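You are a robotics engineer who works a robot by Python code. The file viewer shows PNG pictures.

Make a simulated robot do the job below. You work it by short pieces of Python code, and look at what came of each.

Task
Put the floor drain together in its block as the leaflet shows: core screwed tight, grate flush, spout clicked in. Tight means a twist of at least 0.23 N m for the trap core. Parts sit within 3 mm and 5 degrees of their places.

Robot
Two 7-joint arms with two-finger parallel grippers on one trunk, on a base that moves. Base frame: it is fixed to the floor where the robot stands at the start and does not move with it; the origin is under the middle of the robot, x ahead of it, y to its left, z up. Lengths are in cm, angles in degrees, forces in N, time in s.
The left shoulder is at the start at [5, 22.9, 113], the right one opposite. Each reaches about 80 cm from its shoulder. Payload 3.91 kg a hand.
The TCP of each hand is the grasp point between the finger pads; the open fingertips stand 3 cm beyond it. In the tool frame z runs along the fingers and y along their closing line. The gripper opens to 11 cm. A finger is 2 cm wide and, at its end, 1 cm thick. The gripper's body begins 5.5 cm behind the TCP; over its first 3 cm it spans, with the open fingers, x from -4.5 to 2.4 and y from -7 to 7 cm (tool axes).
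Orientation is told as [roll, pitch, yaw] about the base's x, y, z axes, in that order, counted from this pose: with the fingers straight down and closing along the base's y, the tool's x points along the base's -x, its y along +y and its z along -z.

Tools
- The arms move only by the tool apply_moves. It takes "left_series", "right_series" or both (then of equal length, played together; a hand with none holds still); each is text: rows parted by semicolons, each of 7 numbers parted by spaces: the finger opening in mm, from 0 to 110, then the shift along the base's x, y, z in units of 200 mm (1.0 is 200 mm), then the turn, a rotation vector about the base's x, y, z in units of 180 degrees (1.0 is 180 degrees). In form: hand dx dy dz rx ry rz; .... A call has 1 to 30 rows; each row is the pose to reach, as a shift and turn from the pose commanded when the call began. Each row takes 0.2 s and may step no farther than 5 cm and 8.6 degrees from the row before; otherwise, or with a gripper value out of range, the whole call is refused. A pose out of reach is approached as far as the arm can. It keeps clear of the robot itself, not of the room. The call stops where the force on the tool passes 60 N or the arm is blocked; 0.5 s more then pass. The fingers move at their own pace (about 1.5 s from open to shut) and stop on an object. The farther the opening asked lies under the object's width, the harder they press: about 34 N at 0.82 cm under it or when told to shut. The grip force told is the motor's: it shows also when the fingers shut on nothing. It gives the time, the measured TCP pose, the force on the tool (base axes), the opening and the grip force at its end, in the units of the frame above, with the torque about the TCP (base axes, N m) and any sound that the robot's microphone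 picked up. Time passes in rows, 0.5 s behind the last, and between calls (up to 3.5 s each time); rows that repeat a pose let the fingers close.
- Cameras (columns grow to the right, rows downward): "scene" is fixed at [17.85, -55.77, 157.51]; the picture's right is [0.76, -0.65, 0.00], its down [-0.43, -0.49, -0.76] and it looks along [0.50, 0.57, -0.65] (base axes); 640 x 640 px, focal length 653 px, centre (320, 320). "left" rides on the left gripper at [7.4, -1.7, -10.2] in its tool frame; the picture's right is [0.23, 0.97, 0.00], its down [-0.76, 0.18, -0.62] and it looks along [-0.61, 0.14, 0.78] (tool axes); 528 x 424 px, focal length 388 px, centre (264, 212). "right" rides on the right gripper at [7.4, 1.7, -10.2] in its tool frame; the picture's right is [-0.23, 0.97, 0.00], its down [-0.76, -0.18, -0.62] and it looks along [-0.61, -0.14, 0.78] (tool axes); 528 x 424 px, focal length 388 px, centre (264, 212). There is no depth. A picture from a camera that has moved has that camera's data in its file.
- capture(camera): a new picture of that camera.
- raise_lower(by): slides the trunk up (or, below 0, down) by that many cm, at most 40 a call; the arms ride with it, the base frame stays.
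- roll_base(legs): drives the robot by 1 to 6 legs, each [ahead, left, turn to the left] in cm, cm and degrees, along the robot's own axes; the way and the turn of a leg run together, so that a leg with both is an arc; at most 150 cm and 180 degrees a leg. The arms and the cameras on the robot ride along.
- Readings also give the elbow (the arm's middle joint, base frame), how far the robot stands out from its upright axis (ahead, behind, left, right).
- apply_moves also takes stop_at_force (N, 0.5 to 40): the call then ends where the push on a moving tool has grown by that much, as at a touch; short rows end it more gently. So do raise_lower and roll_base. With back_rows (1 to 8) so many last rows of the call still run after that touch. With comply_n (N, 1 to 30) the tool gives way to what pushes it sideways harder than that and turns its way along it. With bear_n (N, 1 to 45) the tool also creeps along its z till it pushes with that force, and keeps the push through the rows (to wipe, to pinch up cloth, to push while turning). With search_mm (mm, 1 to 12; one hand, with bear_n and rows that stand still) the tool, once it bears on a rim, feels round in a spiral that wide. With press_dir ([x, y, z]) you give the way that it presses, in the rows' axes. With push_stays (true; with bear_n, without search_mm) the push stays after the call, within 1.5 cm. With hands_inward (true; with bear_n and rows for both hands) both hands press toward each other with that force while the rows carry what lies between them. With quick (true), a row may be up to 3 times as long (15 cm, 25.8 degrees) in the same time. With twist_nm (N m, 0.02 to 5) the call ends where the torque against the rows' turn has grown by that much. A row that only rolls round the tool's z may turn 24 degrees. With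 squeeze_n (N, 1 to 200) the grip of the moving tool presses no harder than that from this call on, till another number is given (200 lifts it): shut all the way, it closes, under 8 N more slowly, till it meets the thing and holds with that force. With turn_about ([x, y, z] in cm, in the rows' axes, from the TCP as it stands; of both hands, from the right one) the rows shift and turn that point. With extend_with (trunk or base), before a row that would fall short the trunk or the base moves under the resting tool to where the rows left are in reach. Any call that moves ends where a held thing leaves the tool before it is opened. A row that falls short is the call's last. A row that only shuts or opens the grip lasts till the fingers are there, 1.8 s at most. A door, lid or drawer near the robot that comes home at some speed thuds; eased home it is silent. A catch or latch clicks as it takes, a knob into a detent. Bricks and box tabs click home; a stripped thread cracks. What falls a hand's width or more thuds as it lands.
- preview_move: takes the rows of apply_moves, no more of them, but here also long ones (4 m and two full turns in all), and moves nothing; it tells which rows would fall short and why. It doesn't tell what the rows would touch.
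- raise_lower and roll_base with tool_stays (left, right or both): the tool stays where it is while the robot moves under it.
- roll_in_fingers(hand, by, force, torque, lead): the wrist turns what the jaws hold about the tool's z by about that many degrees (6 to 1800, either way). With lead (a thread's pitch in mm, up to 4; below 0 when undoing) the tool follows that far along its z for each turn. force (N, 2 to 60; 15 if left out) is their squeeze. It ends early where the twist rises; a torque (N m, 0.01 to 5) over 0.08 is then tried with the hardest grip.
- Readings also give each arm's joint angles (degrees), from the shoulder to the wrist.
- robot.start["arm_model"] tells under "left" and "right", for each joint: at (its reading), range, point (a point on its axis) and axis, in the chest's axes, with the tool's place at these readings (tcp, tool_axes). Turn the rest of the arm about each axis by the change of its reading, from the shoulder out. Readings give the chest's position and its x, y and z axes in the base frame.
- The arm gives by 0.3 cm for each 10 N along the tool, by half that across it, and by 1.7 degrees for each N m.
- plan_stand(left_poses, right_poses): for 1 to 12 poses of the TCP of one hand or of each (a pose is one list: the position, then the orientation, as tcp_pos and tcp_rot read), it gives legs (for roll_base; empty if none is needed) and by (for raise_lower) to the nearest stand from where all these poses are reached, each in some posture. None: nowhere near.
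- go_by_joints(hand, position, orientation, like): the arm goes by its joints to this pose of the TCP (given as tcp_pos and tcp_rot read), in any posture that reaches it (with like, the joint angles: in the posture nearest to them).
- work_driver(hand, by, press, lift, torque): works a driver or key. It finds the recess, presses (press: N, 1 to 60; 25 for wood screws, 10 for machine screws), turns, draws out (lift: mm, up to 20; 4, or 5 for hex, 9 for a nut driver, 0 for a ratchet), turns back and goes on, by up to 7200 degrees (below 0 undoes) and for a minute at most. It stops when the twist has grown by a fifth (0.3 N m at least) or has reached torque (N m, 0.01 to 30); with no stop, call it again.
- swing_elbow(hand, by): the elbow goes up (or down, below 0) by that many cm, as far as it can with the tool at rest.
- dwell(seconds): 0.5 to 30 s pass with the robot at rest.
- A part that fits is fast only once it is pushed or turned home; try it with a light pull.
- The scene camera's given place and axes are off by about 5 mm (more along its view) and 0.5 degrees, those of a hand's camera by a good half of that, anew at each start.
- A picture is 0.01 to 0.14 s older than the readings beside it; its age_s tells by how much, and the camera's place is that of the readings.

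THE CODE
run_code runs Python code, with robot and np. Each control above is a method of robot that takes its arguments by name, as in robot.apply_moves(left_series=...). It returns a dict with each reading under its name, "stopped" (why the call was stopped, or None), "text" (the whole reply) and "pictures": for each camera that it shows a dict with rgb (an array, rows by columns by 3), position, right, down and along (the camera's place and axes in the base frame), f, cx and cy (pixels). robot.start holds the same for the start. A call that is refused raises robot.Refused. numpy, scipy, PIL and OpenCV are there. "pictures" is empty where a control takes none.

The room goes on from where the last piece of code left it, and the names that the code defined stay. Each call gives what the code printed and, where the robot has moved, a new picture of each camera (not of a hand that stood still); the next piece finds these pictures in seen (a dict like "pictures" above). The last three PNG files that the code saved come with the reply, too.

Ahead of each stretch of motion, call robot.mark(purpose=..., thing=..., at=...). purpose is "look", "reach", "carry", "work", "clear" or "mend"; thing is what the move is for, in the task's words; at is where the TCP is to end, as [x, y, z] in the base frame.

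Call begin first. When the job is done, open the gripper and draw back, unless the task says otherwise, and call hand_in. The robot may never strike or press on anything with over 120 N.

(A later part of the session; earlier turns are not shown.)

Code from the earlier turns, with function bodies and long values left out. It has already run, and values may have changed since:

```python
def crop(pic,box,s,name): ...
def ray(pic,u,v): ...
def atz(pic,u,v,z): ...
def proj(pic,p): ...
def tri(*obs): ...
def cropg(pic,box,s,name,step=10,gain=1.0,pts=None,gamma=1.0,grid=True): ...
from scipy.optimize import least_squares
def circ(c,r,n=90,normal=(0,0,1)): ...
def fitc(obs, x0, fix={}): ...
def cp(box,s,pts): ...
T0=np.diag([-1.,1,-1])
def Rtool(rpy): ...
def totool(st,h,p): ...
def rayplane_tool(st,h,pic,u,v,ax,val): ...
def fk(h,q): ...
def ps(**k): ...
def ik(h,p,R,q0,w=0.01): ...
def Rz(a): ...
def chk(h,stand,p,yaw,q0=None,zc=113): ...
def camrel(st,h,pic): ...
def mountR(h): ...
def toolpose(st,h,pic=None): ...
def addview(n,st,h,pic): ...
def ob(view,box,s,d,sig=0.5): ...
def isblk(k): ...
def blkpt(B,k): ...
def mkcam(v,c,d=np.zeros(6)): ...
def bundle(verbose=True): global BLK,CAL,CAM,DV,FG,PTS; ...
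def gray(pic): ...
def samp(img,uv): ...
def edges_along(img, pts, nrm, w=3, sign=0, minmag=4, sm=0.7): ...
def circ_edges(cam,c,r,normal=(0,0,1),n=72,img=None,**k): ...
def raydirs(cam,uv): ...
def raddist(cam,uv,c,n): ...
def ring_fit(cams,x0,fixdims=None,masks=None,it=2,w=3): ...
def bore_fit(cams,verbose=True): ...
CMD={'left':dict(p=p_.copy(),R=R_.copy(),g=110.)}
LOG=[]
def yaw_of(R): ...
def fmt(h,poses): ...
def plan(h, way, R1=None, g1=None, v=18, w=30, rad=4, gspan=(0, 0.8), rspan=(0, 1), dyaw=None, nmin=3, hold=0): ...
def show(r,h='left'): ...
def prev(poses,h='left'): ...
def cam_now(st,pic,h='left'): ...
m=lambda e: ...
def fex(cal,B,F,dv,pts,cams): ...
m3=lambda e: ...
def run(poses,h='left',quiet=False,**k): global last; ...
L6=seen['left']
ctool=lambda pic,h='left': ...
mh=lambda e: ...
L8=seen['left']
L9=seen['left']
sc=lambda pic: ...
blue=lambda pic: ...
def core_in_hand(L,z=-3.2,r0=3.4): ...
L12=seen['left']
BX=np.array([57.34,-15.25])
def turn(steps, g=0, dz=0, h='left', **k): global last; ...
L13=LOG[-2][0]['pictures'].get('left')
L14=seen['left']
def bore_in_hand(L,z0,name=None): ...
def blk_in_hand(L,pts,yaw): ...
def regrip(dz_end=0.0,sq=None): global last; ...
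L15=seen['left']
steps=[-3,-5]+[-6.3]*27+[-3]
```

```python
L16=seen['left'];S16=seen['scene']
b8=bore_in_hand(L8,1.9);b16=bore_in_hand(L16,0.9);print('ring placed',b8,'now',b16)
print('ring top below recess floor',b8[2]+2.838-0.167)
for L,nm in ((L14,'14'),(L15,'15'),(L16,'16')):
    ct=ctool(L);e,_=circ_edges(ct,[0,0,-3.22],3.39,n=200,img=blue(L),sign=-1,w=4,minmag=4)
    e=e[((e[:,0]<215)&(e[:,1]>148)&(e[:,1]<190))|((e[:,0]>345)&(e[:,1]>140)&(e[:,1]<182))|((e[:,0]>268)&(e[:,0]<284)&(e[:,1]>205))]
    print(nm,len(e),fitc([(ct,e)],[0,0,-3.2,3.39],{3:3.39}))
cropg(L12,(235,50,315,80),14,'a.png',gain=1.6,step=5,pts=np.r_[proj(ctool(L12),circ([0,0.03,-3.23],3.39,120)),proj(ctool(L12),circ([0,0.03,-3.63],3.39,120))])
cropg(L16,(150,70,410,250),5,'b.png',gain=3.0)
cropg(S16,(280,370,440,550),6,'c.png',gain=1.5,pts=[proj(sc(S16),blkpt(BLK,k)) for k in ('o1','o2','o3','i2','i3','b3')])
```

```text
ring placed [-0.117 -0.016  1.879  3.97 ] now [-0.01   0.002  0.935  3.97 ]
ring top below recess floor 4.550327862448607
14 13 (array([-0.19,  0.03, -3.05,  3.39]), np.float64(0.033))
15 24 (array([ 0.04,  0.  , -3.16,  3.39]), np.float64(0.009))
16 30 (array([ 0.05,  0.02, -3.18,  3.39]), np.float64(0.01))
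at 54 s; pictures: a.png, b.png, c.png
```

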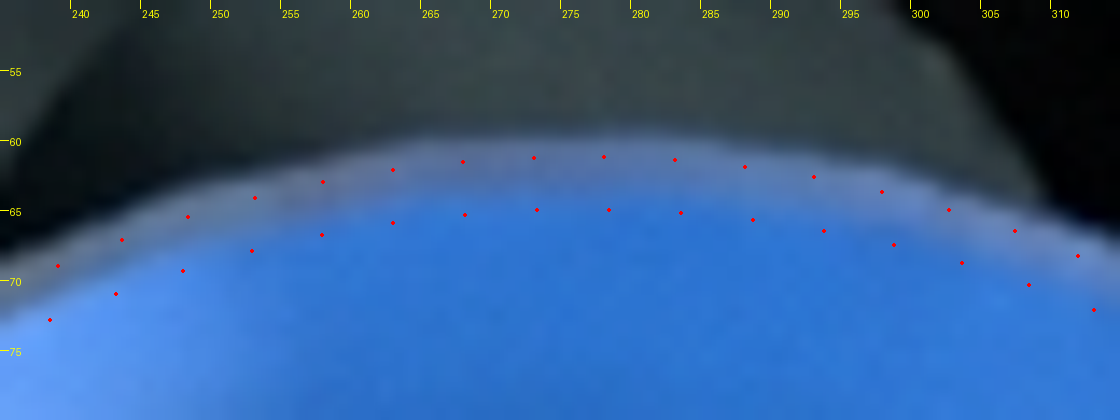

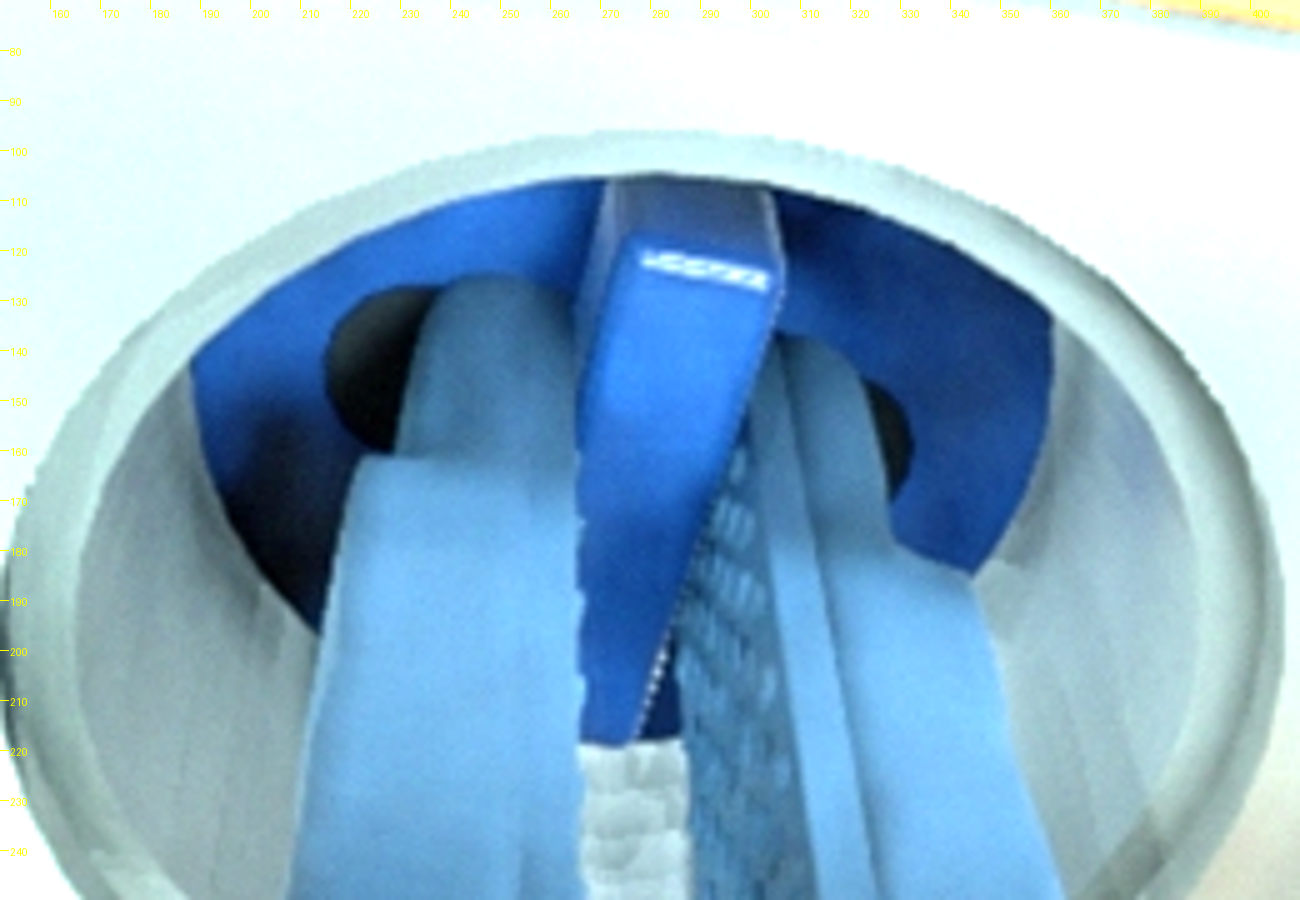

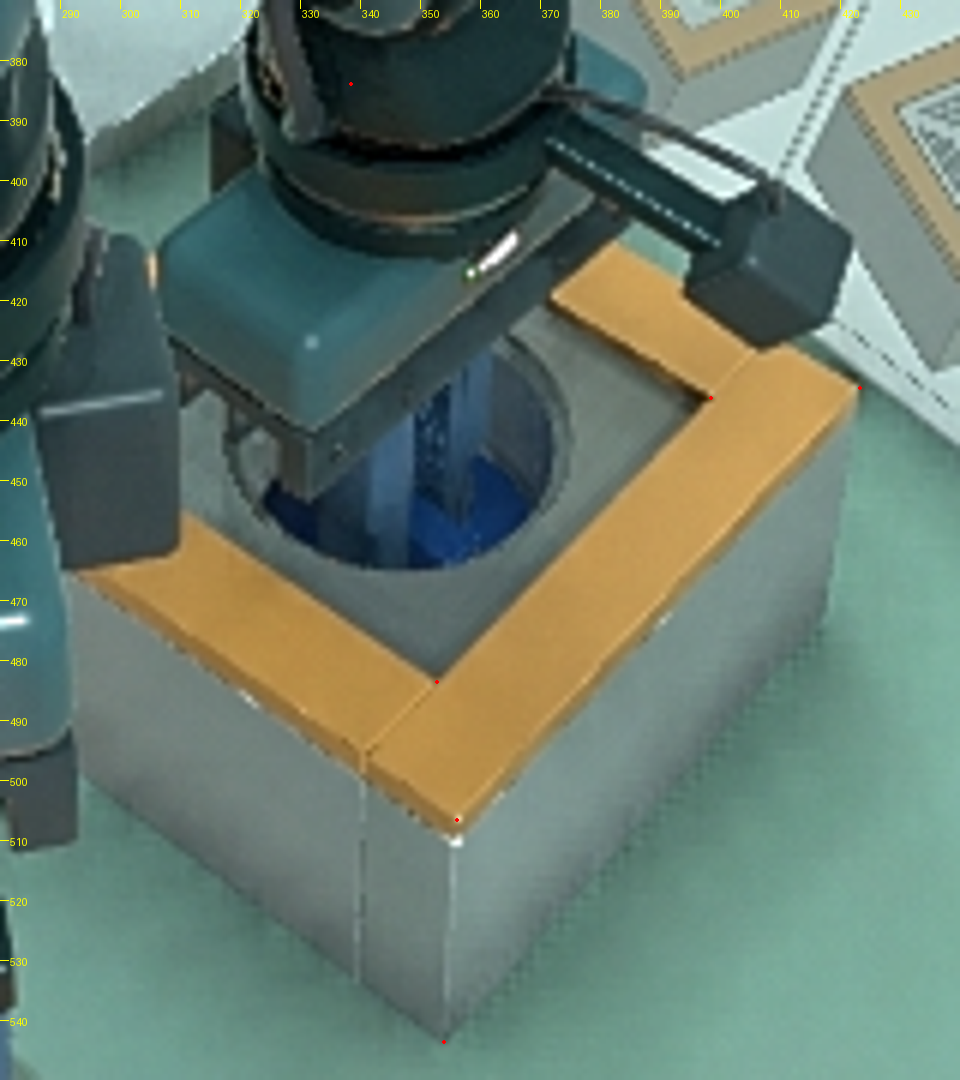

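```python
st17=turn([-0.5]*6+[0,0,0],twist_nm=0.5)
print(st17['text'])
```

```text
t 56.2 stopped: None {'tcp_pos': [57.45, -15.32, 86.98], 'tcp_rot': [0.0, 0.1, 92.7], 'wrist_force': [-0.4, 0.8, 0.1], 'ft_torque': [-0.01, 0.02, 0.22], 'gripper_width': 1.12, 'finger_force': 20.2, 'joint angles': [86.4, 19.8, -97.7, 75.0, -91.0, 80.5, -1.8]}
  > left joints allow a turn about the tool's z of: [170.0, -170.0]
  turned -2.3 cmd [ 57.34 -15.25  86.98] [ 0.   0.  92.4]
t: 56.2
left_tcp_pos: [57.45, -15.32, 86.98]
left_tcp_rot: [0.0, 0.1, 92.7]
left_wrist_force: [-0.4, 0.8, 0.1]
left_mean force: [-0.09, -0.19, -0.15]
left_ft_torque: [-0.01, 0.02, 0.22]
left_gripper_width: 1.12
left_finger_force: 20.2
left_joint angles: [86.4, 19.8, -97.7, 75.0, -91.0, 80.5, -1.8]
left_elbow: [52.99, 13.93, 110.93]
right_tcp_pos: [35.69, -26.34, 107.66]
right_tcp_rot: [0.1, 0.1, -29.9]
right_wrist_force: [-0.7, -0.8, 0.2]
right_mean force: [0.1, -0.19, 0.08]
right_ft_torque: [0.01, 0.01, 0.0]
right_gripper_width: 10.99
right_finger_force: 0.0
right_joint angles: [89.3, 32.4, -63.2, 108.3, -81.7, 115.2, -102.4]
right_elbow: [16.17, -44.97, 113.92]
left joints allow a turn about the tool's z of: [170.0, -170.0]
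trunk travel left (down, up): [-35.1, 15.2]
robot x, y, heading: [7.25, 4.03, -29.9]
stands out: [61.1, 29.5, 38.1, 44.8]
chest position: [7.22, 3.99, 113.21]
chest axes: [[0.8673, -0.4978, 0.0], [0.4978, 0.8673, 0.0], [0.0, 0.0, 1.0]]
at 56 s; pictures: scene
```

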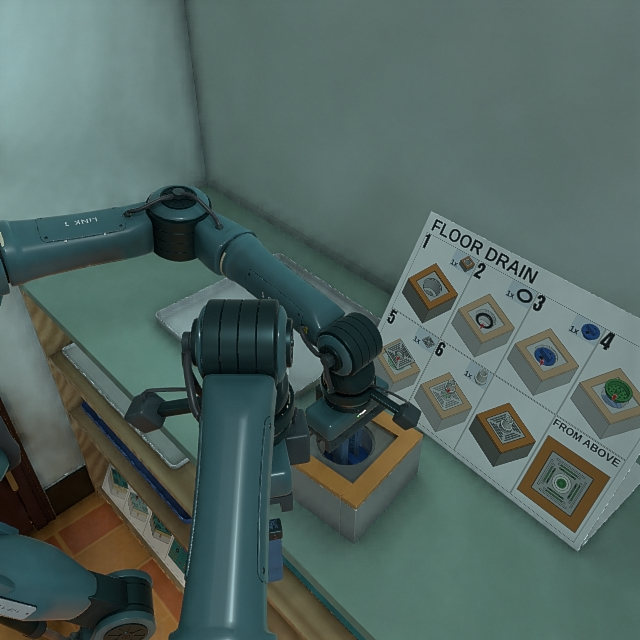

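```python
st18=turn([-0.5]*8+[0,0],twist_nm=0.2)
L18=robot.capture(camera='left')['pictures']['left']
cropg(L18,(150,70,410,250),4,'b.png',gain=3.0)
```

```text
t 58.3 stopped: None {'tcp_pos': [57.45, -15.31, 86.98], 'tcp_rot': [0.0, 0.1, 89.1], 'wrist_force': [-1.1, 0.4, 0.8], 'ft_torque': [0.0, -0.02, 0.25], 'gripper_width': 1.13, 'finger_force': 20.0, 'joint angles': [86.4, 19.8, -97.7, 75.0, -91.0, 80.5, -5.5]}
  > left joints allow a turn about the tool's z of: [160.0, -170.0]
  turned -3.7 cmd [ 57.34 -15.25  86.98] [ 0.   0.  88.4]
at 58 s; pictures: scene, left, b.png
```

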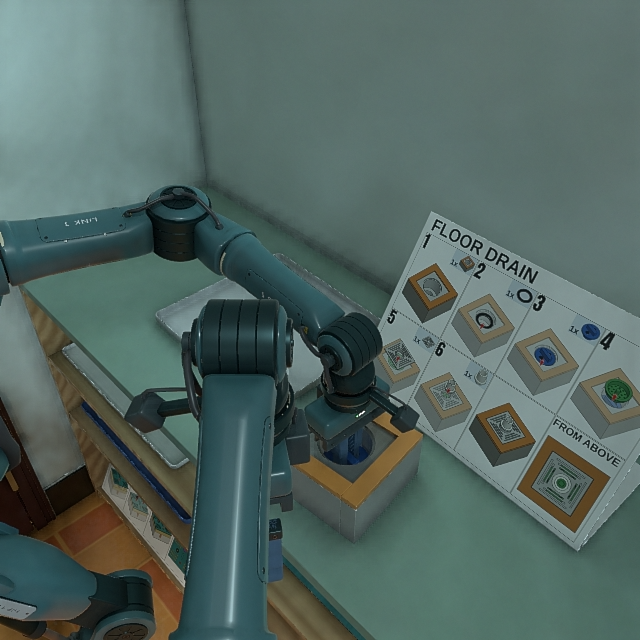

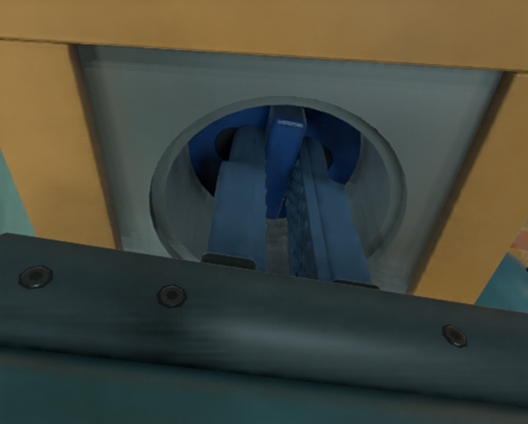

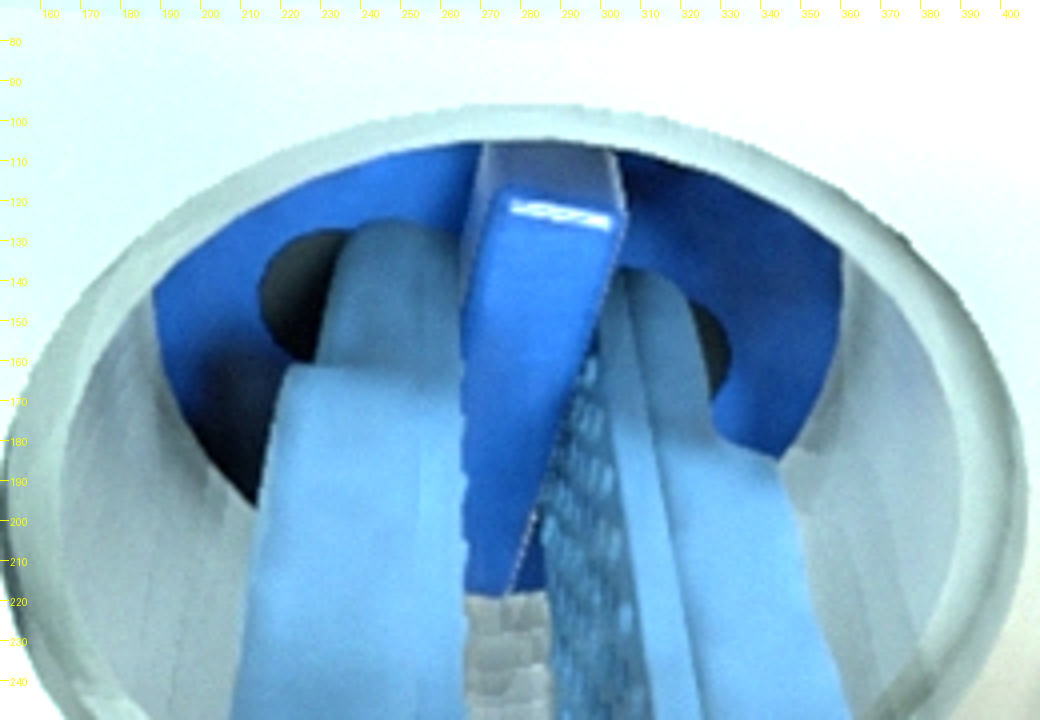

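```python
st19=turn([-1]*8+[0,0],twist_nm=0.17)
L19=robot.capture(camera='left')['pictures']['left'];S19=robot.capture(camera='scene')['pictures']['scene']
c19=cam_now(st19,L19)
cropg(L19,(0,0,528,300),2.4,'b.png',gain=1.5,step=50,pts=[proj(c19,blkpt(BLK,k)) for k in ('i1','i2','i3','i4')])
cropg(S19,(280,370,440,550),6,'c.png',gain=1.5,pts=[proj(sc(S19),blkpt(BLK,k)) for k in ('o1','o2','o3','i2','i3','b3')])
```

```text
t 62.0 stopped: None {'tcp_pos': [57.45, -15.32, 86.97], 'tcp_rot': [0.1, 0.0, 81.3], 'wrist_force': [-0.8, 0.6, -0.6], 'ft_torque': [0.0, -0.01, 0.36], 'gripper_width': 1.13, 'finger_force': 19.9, 'joint angles': [86.3, 19.8, -97.6, 74.9, -91.0, 80.5, -13.4]}
  > left joints allow a turn about the tool's z of: [150.0, -180.0]
  turned -7.9 cmd [ 57.34 -15.25  86.98] [ 0.   0.  80.4]
at 62 s; pictures: scene, left, b.png, c.png
```

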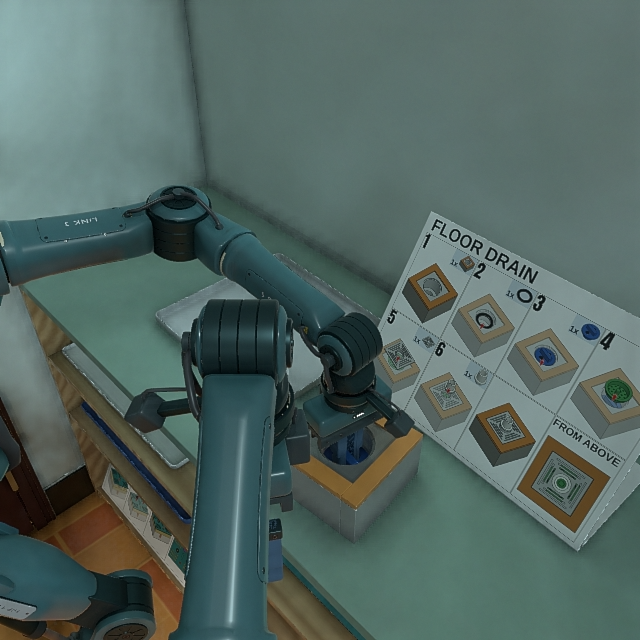

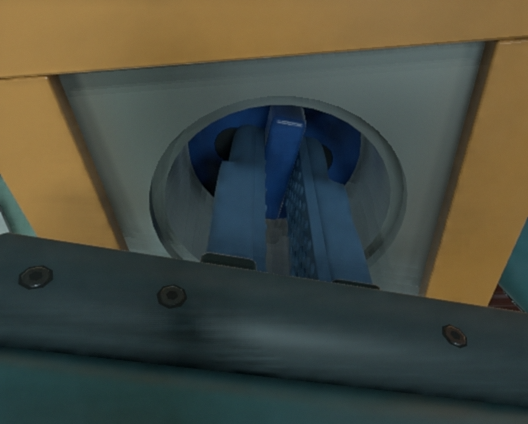

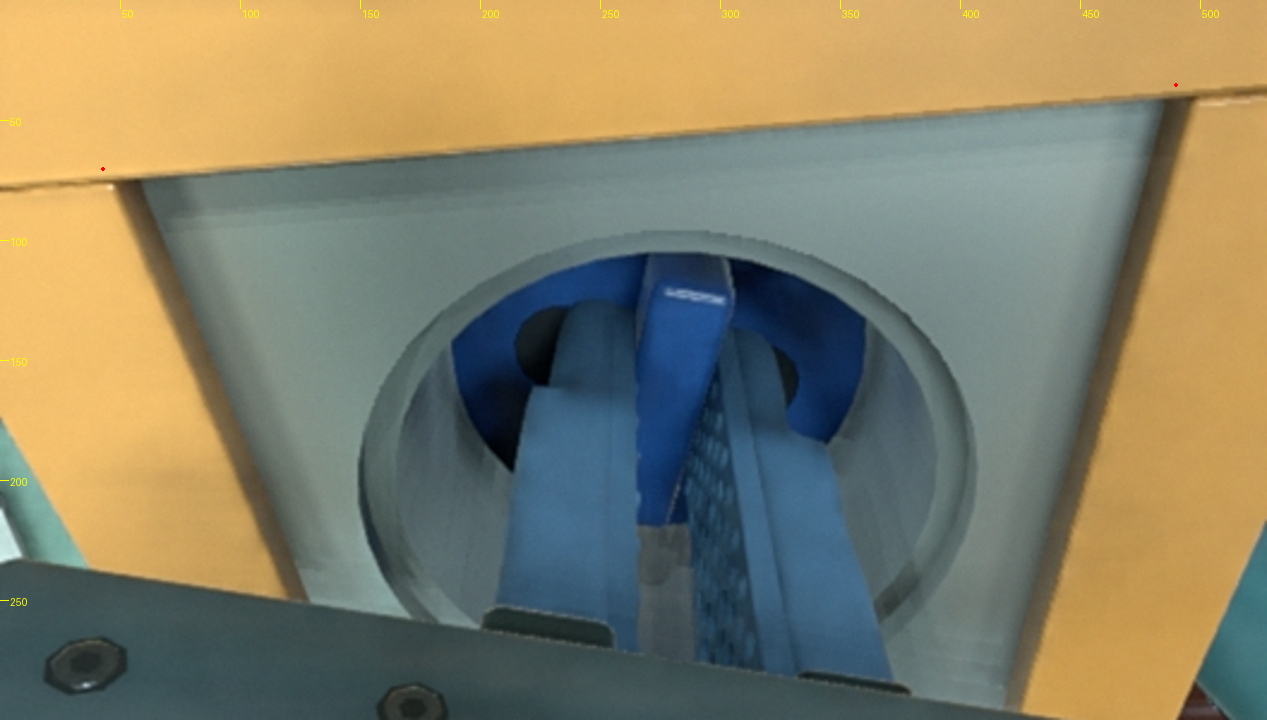

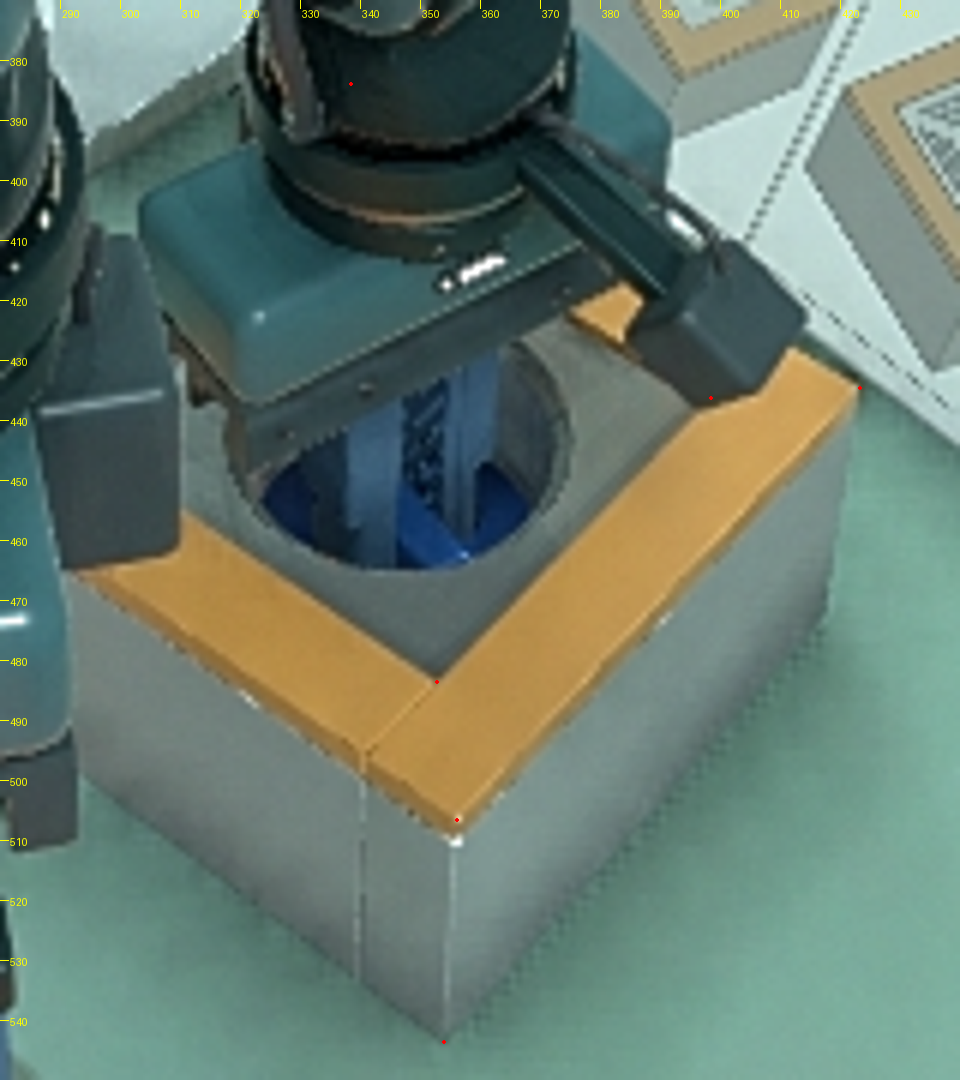

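```python
c=CMD['left']
robot.mark(purpose='clear',thing='trap core',at=[57.4,-15.3,87])
run([(c['p'],c['R'],22)],quiet=True);print(last['left_gripper_width'],last['left_ft_torque'],last['left_tcp_rot'])
go=plan('left',[[*BX,97],[78.33,28.78,97],[78.33,28.78,89]],Rtool([0,0,60]),24,v=21,w=38,rad=5,gspan=(0.0,0.01),rspan=(0.2,0.95))
prev(go)
robot.mark(purpose='reach',thing='basket',at=[78.4,28.7,84.1])
st20=run(go)
```

```text
2.22 [0.03, 0.01, -0.01] [0.0, 0.1, 80.5]
21 rows; every row is in reach
t 67.4 stopped: None {'tcp_pos': [78.37, 28.59, 88.81], 'tcp_rot': [-0.1, 0.0, 60.4], 'wrist_force': [0.0, 0.0, 0.7], 'ft_torque': [-0.02, 0.01, 0.01], 'gripper_width': 2.4, 'finger_force': 0.1, 'joint angles': [85.0, 63.5, -93.8, 53.8, -86.9, 81.9, -99.6]}
  > left joints allow a turn about the tool's z of: [70.0, -270.0]
  cmd [78.33 28.78 89.  ] [ 0.  0. 60.]
at 67 s; pictures: scene, left
```

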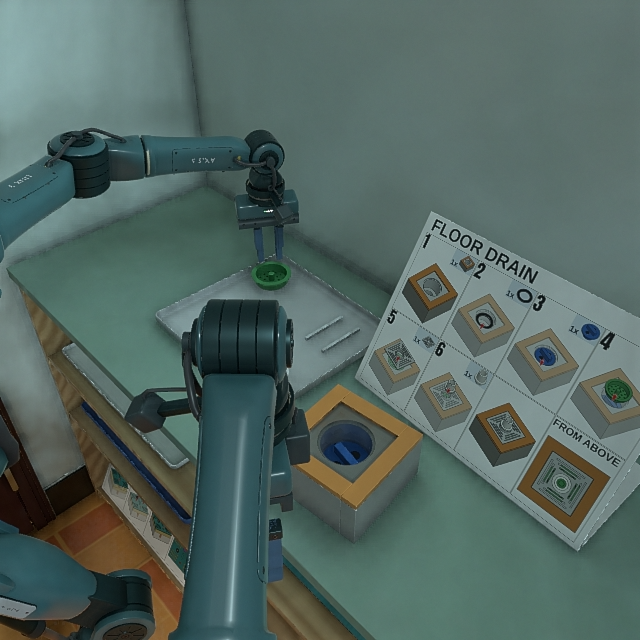

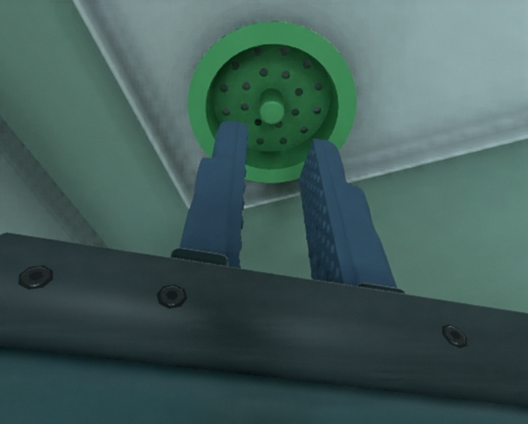

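```python
L20=seen['left'];S20=seen['scene'];c20=cam_now(st20,L20);p20,R20=toolpose(st20,'left',L20)
green=lambda pic: pic['rgb'][...,1].astype(float)-0.5*(pic['rgb'][...,0].astype(float)+pic['rgb'][...,2])
UP=np.array([0,0,1.])
def basket_fit(cam,c0,mask,w=5,fixz=False):
    x=np.array([*c0,3.9,3.05])
    for k in range(2):
        eo,_=circ_edges(cam,x[:3],x[3],n=120,img=green(cam),sign=-1,w=w,minmag=5);eo=eo[mask(eo)]
        ei,_=circ_edges(cam,x[:3],x[4],n=120,img=cam['rgb'][...,1].astype(float),sign=1,w=w,minmag=5);ei=ei[mask(ei)]
        def res(p): return np.r_[np.minimum(raddist(cam,eo,p[:3],UP),raddist(cam,eo,p[:3]-[0,0,.25],UP))-p[3],raddist(cam,ei,p[:3],UP)-p[4],(p[2]-c0[2])*10 if fixz else (p[3]-3.88)*10]
        s=least_squares(res,x,loss='soft_l1',f_scale=0.02);x=s.x;w=3
    return x,np.median(np.abs(s.fun)),np.r_[eo,ei]
mb=lambda e:~((e[:,0]>196)&(e[:,0]<252)&(e[:,1]>118+np.maximum(0,(220-e[:,0])*1.8)))&~((e[:,0]>296)&(e[:,0]<372)&(e[:,1]>135))
x,e,pts=basket_fit(c20,[78.43,28.72,82.2],mb,fixz=True);print(x,e,'tool',p20)
print('post',tri((c20,271.5,112),(CAM['L9'],253,220.9),(CAM['S'],271.4,273.4)),atz(c20,271.5,112,82.15))
xb20=x
cropg(L20,(180,10,370,195),6,'a.png',gain=1.7,pts=pts)
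```

```text
[78.399 28.595 82.2    3.909  3.084] 0.004309361779336829 tool [78.368 28.64  88.884]
post (array([78.41, 28.6 , 82.21]), [0.08, 0.07, 0.04]) [78.406 28.537 82.15 ]
at 67 s; pictures: a.png
```

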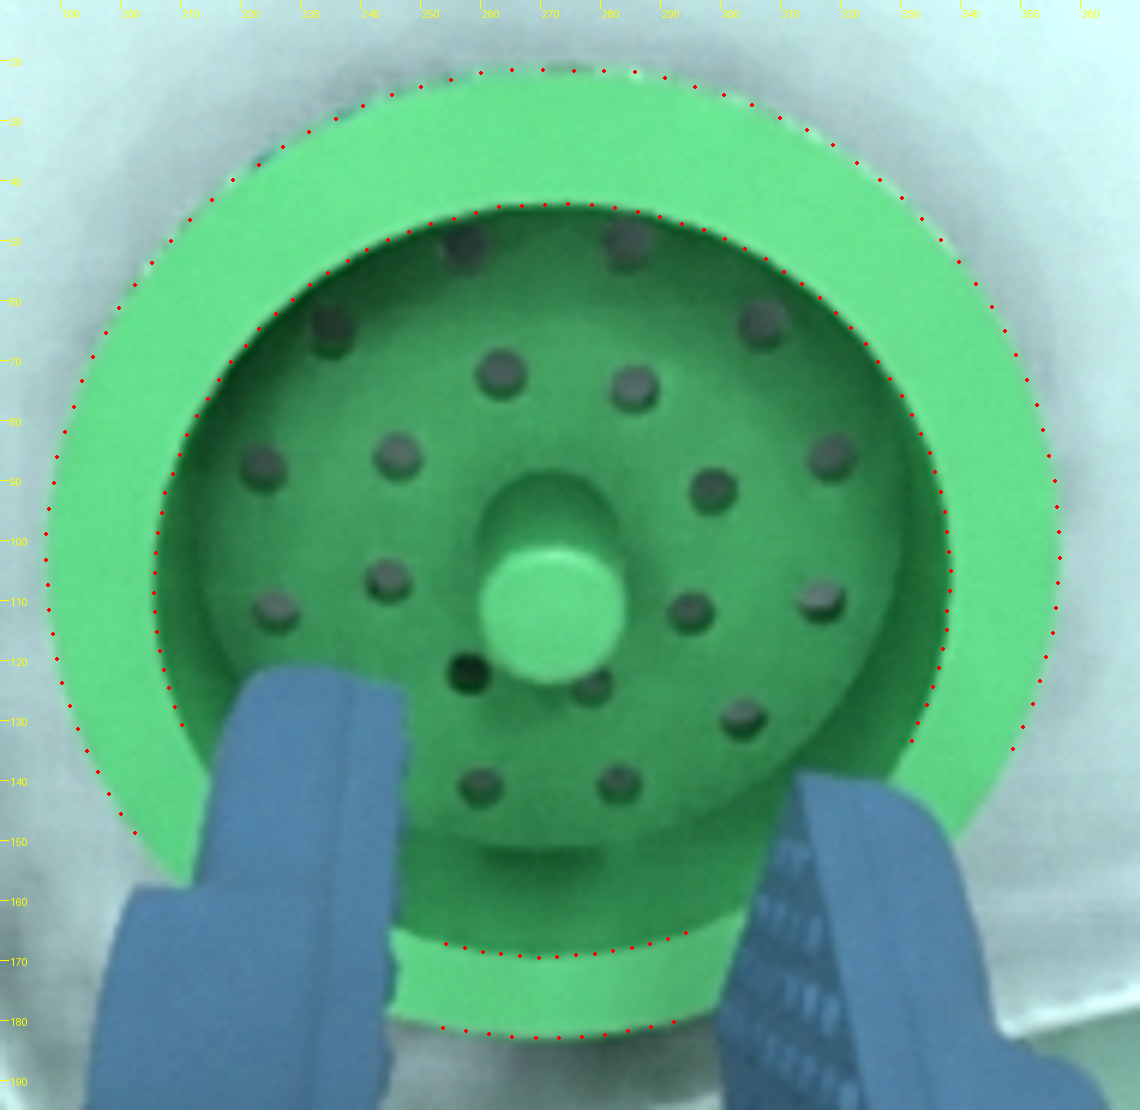

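```python
c=CMD['left'];t_=c['p'][:2]+xb20[:2]-p20[:2]
rows=plan('left',[[*t_,87.5],[*t_,84.25]],None,22,v=3.3,rad=1)
rows=[(p,R,24) for p,R,g in rows]
st21=run(rows,stop_at_force=4)
```

```text
t 70.1 stopped: None {'tcp_pos': [78.5, 28.52, 84.26], 'tcp_rot': [-0.1, 0.0, 60.4], 'wrist_force': [0.8, 0.3, 0.1], 'ft_torque': [-0.01, -0.01, 0.02], 'gripper_width': 2.4, 'finger_force': 0.0, 'joint angles': [78.9, 61.3, -93.8, 50.2, -85.4, 76.1, -101.2]}
  > left joints allow a turn about the tool's z of: [70.0, -270.0]
  cmd [78.36 28.74 84.25] [ 0.  0. 60.]
at 70 s; pictures: scene, left
```

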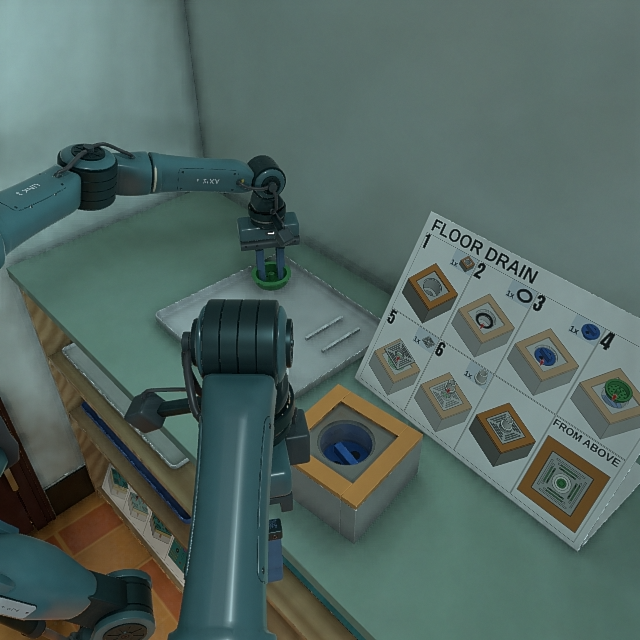

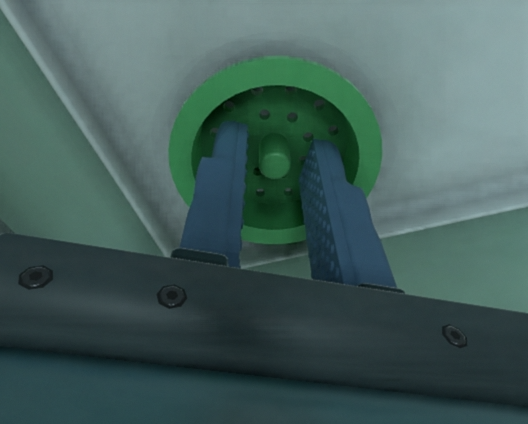

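```python
L21=seen['left'];c=CMD['left']
mb2=lambda e:~((e[:,0]>180)&(e[:,0]<268)&(e[:,1]>118+np.maximum(0,(220-e[:,0])*1.8)))&~((e[:,0]>284)&(e[:,0]<385)&(e[:,1]>133+np.maximum(0,(e[:,0]-340)*1.5)))
def basket_hand(L,z=-2.0):
    ct=ctool(L);x=np.array([0,0,z,0,0.])
    for k in range(3):
        n=np.r_[x[3:5],1];n/=np.linalg.norm(n)
        eo,_=circ_edges(ct,x[:3],3.91,n,n=120,img=green(ct),sign=-1,w=6 if k==0 else 3,minmag=5);eo=eo[mb2(eo)]
        ei,_=circ_edges(ct,x[:3],3.085,n,n=120,img=ct['rgb'][...,1].astype(float),sign=1,w=6 if k==0 else 3,minmag=5);ei=ei[mb2(ei)]
        def res(p):
            n=np.r_[p[3:5],1];n=n/np.linalg.norm(n)
            return np.r_[np.minimum(raddist(ct,eo,p[:3],n),raddist(ct,eo,p[:3]-.25*n,n))-3.909,raddist(ct,ei,p[:3],n)-3.084]
        s=least_squares(res,x,loss='soft_l1',f_scale=0.02);x=s.x
    return x,np.median(np.abs(s.fun))
print(basket_hand(L21))
r=run([(c['p'],c['R'],0)]*2,squeeze_n=20)
if 0.8<r['left_gripper_width']<1.4:
    robot.mark(purpose='carry',thing='basket',at=[57.5,-15.3,89.8])
    BX2=BX+[0.03,0.03]
    rows=plan('left',[[*t_,96.5],[*BX2,97],[*BX2,93.0]],None,0,v=19,rad=5)
    st22=run(rows)
```

```text
(array([-0.065, -0.014, -1.941, -0.004, -0.   ]), np.float64(0.0036425786816316474))
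t 71.4 stopped: None {'tcp_pos': [78.49, 28.51, 84.25], 'tcp_rot': [-0.1, 0.0, 60.4], 'wrist_force': [0.7, -1.2, 0.7], 'ft_torque': [-0.02, -0.01, -0.02], 'gripper_width': 1.11, 'finger_force': 17.3, 'joint angles': [78.9, 61.3, -93.8, 50.3, -85.4, 76.1, -101.2]}
  > left joints allow a turn about the tool's z of: [70.0, -270.0]
  cmd [78.36 28.74 84.25] [ 0.  0. 60.]
t 76.2 stopped: None {'tcp_pos': [57.48, -15.24, 92.97], 'tcp_rot': [0.0, 0.0, 60.4], 'wrist_force': [0.2, -1.0, 0.0], 'ft_torque': [0.0, 0.0, -0.01], 'gripper_width': 1.11, 'finger_force': 17.3, 'joint angles': [89.6, 20.7, -91.9, 76.5, -89.9, 87.9, -34.0]}
  > left joints allow a turn about the tool's z of: [130.0, -200.0]
  cmd [ 57.37 -15.22  93.  ] [ 0.  0. 60.]
at 76 s; pictures: scene, left
```

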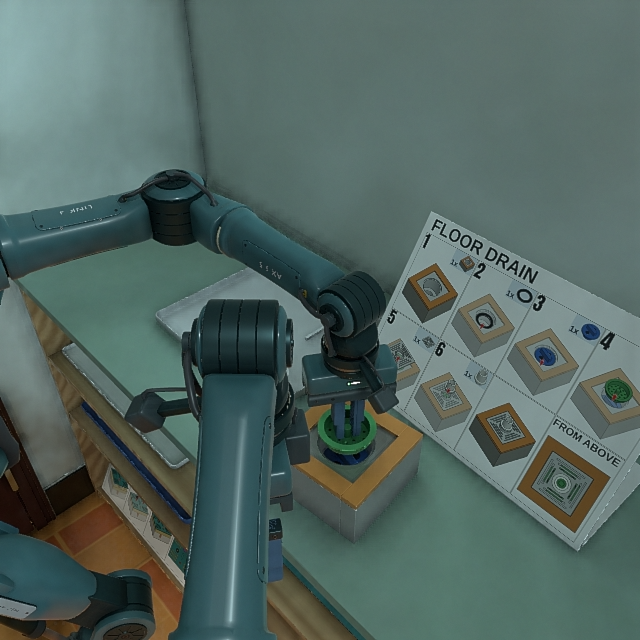

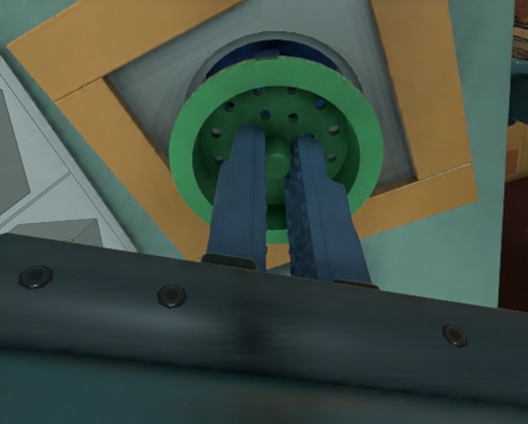

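```python
L22=seen['left'];c22=cam_now(st22,L22);p22,R22=toolpose(st22,'left',L22)
bh=basket_hand(L22);print(bh)
ZF=87.83
e1,_=circ_edges(c22,[57.5,-15.31,ZF],3.97,n=160,w=4,minmag=3);e1=e1[(e1[:,1]<85)]
e2,_=circ_edges(c22,[57.5,-15.31,87.43],3.575,n=160,sign=1,w=4,minmag=4);e2=e2[(e2[:,1]<62)]
f1=fitc([(c22,e1)],[57.5,-15.3,ZF,3.97],{3:3.97});f2=fitc([(c22,e2)],[57.5,-15.3,87.43,3.575],{2:87.43,3:3.57});print(f1,f2)
pp=[proj(c22,blkpt(BLK,k)) for k in ('i4','i2','o4','o2')];print(np.array(pp))
print('tool',p22,'basket',p22+R22@T0@bh[0][:3])
cropg(L22,(0,0,280,210),4.5,'a.png',gain=1.8,pts=np.r_[pp,e1,e2],step=20)
cropg(L22,(260,0,500,220),5,'b.png',gain=1.8,pts=np.r_[pp,e1,e2],step=20)
```

```text
(array([-0.077,  0.013, -1.904,  0.005, -0.   ]), np.float64(0.00503801300365847))
(array([ 57.45, -15.28,  87.94,   3.97]), np.float64(0.007)) (array([ 57.45, -15.24,  87.43,   3.57]), np.float64(0.005))
[[416.067 178.726]
 [ 99.587  74.877]
 [476.564 198.577]
 [  3.888  43.474]]
tool [ 57.502 -15.237  93.034] basket [ 57.453 -15.298  91.13 ]
at 76 s; pictures: a.png, b.png
```

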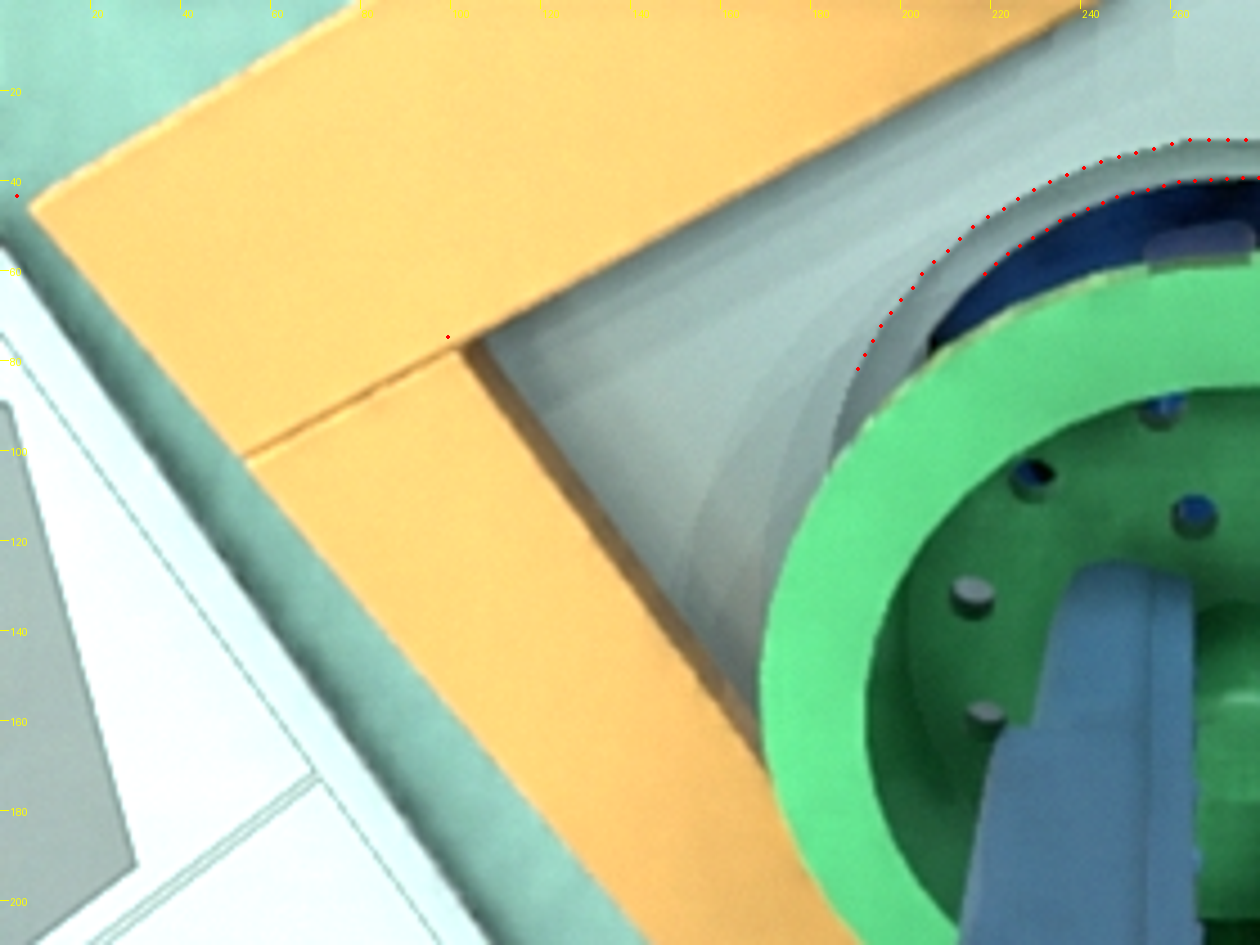

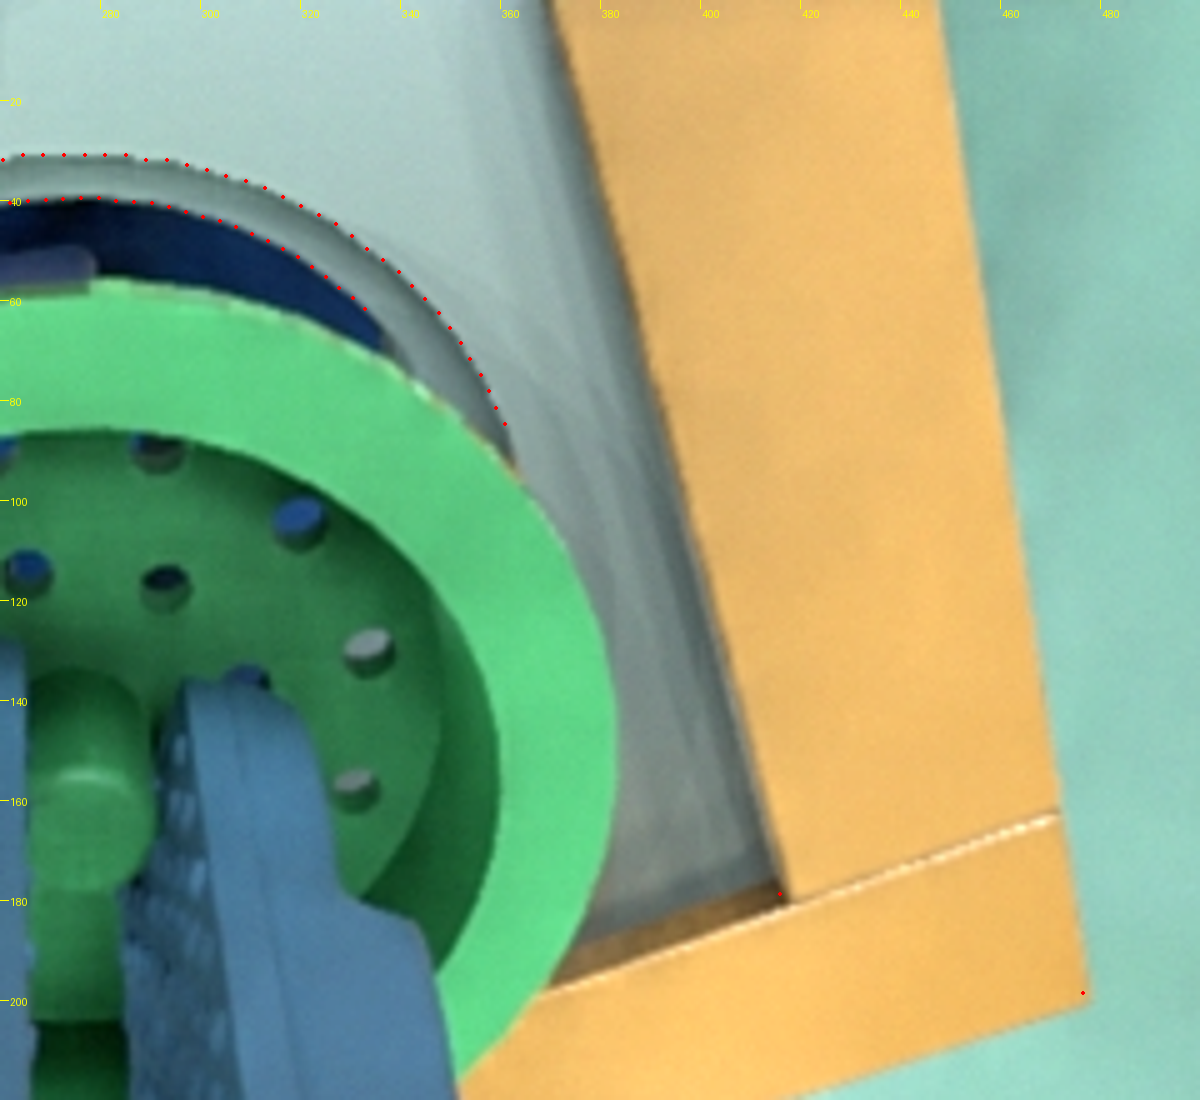

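```python
c=CMD['left'];BX3=c['p'][:2]+[0,0.04]
zs=[92.6,92.1,91.7,91.3,90.95,90.65,90.4,90.2,90.05,89.9,89.75,89.6,89.45,89.3,89.15]
st23=run([(np.array([*BX3,z]),c['R'],0) for z in zs],stop_at_force=3)
```

```text
t 79.5 stopped: stopped in row 14 (left hand): the force on the tool changed by as much as was asked; the commanded pose now lies on the row's line, as far along as the tool got {'tcp_pos': [57.51, -15.39, 89.62], 'tcp_rot': [0.0, 0.0, 60.4], 'wrist_force': [-0.7, -0.6, 1.1], 'ft_torque': [-0.03, 0.0, 0.01], 'gripper_width': 1.11, 'finger_force': 17.6, 'joint angles': [86.6, 20.4, -93.4, 75.9, -92.1, 84.8, -34.1]}
  > left joints allow a turn about the tool's z of: [130.0, -200.0]
  > stopped in row 14 (left hand): the force on the tool changed by as much as was asked; the commanded pose now lies on the row's line, as far along as the tool got
  cmd [ 57.37 -15.18  89.62] [ 0.  0. 60.]
at 80 s; pictures: scene, left
```

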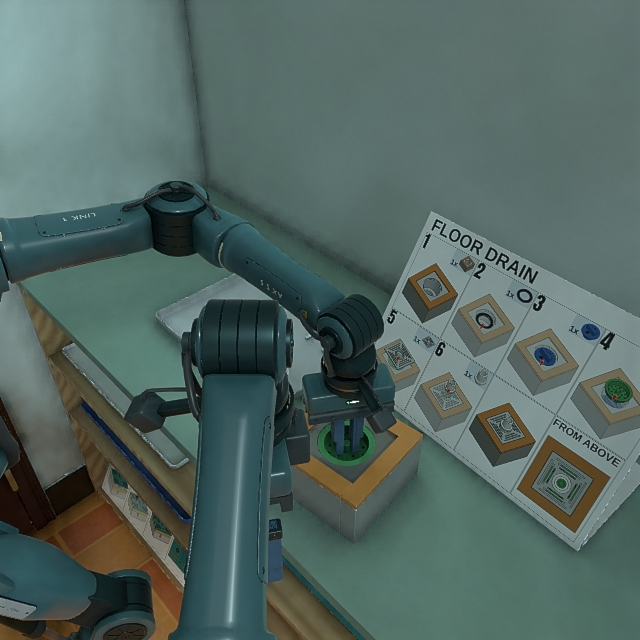

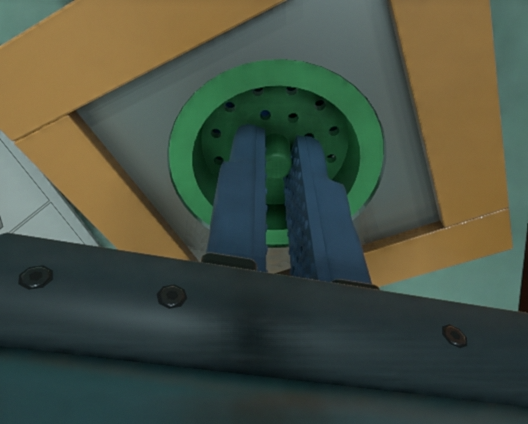

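```python
L23=seen['left'];S23=seen['scene']
print(basket_hand(L23))
cropg(L23,(150,40,410,260),5,'a.png',gain=1.8)
cropg(L6,(350,80,528,285),6,'b.png',gain=1.8)
cropg(L9,(365,0,528,225),6,'c.png',gain=1.8)
```

```text
(array([-0.07 ,  0.016, -1.874,  0.002,  0.006]), np.float64(0.012609533952757879))
at 80 s; pictures: a.png, b.png, c.png
```

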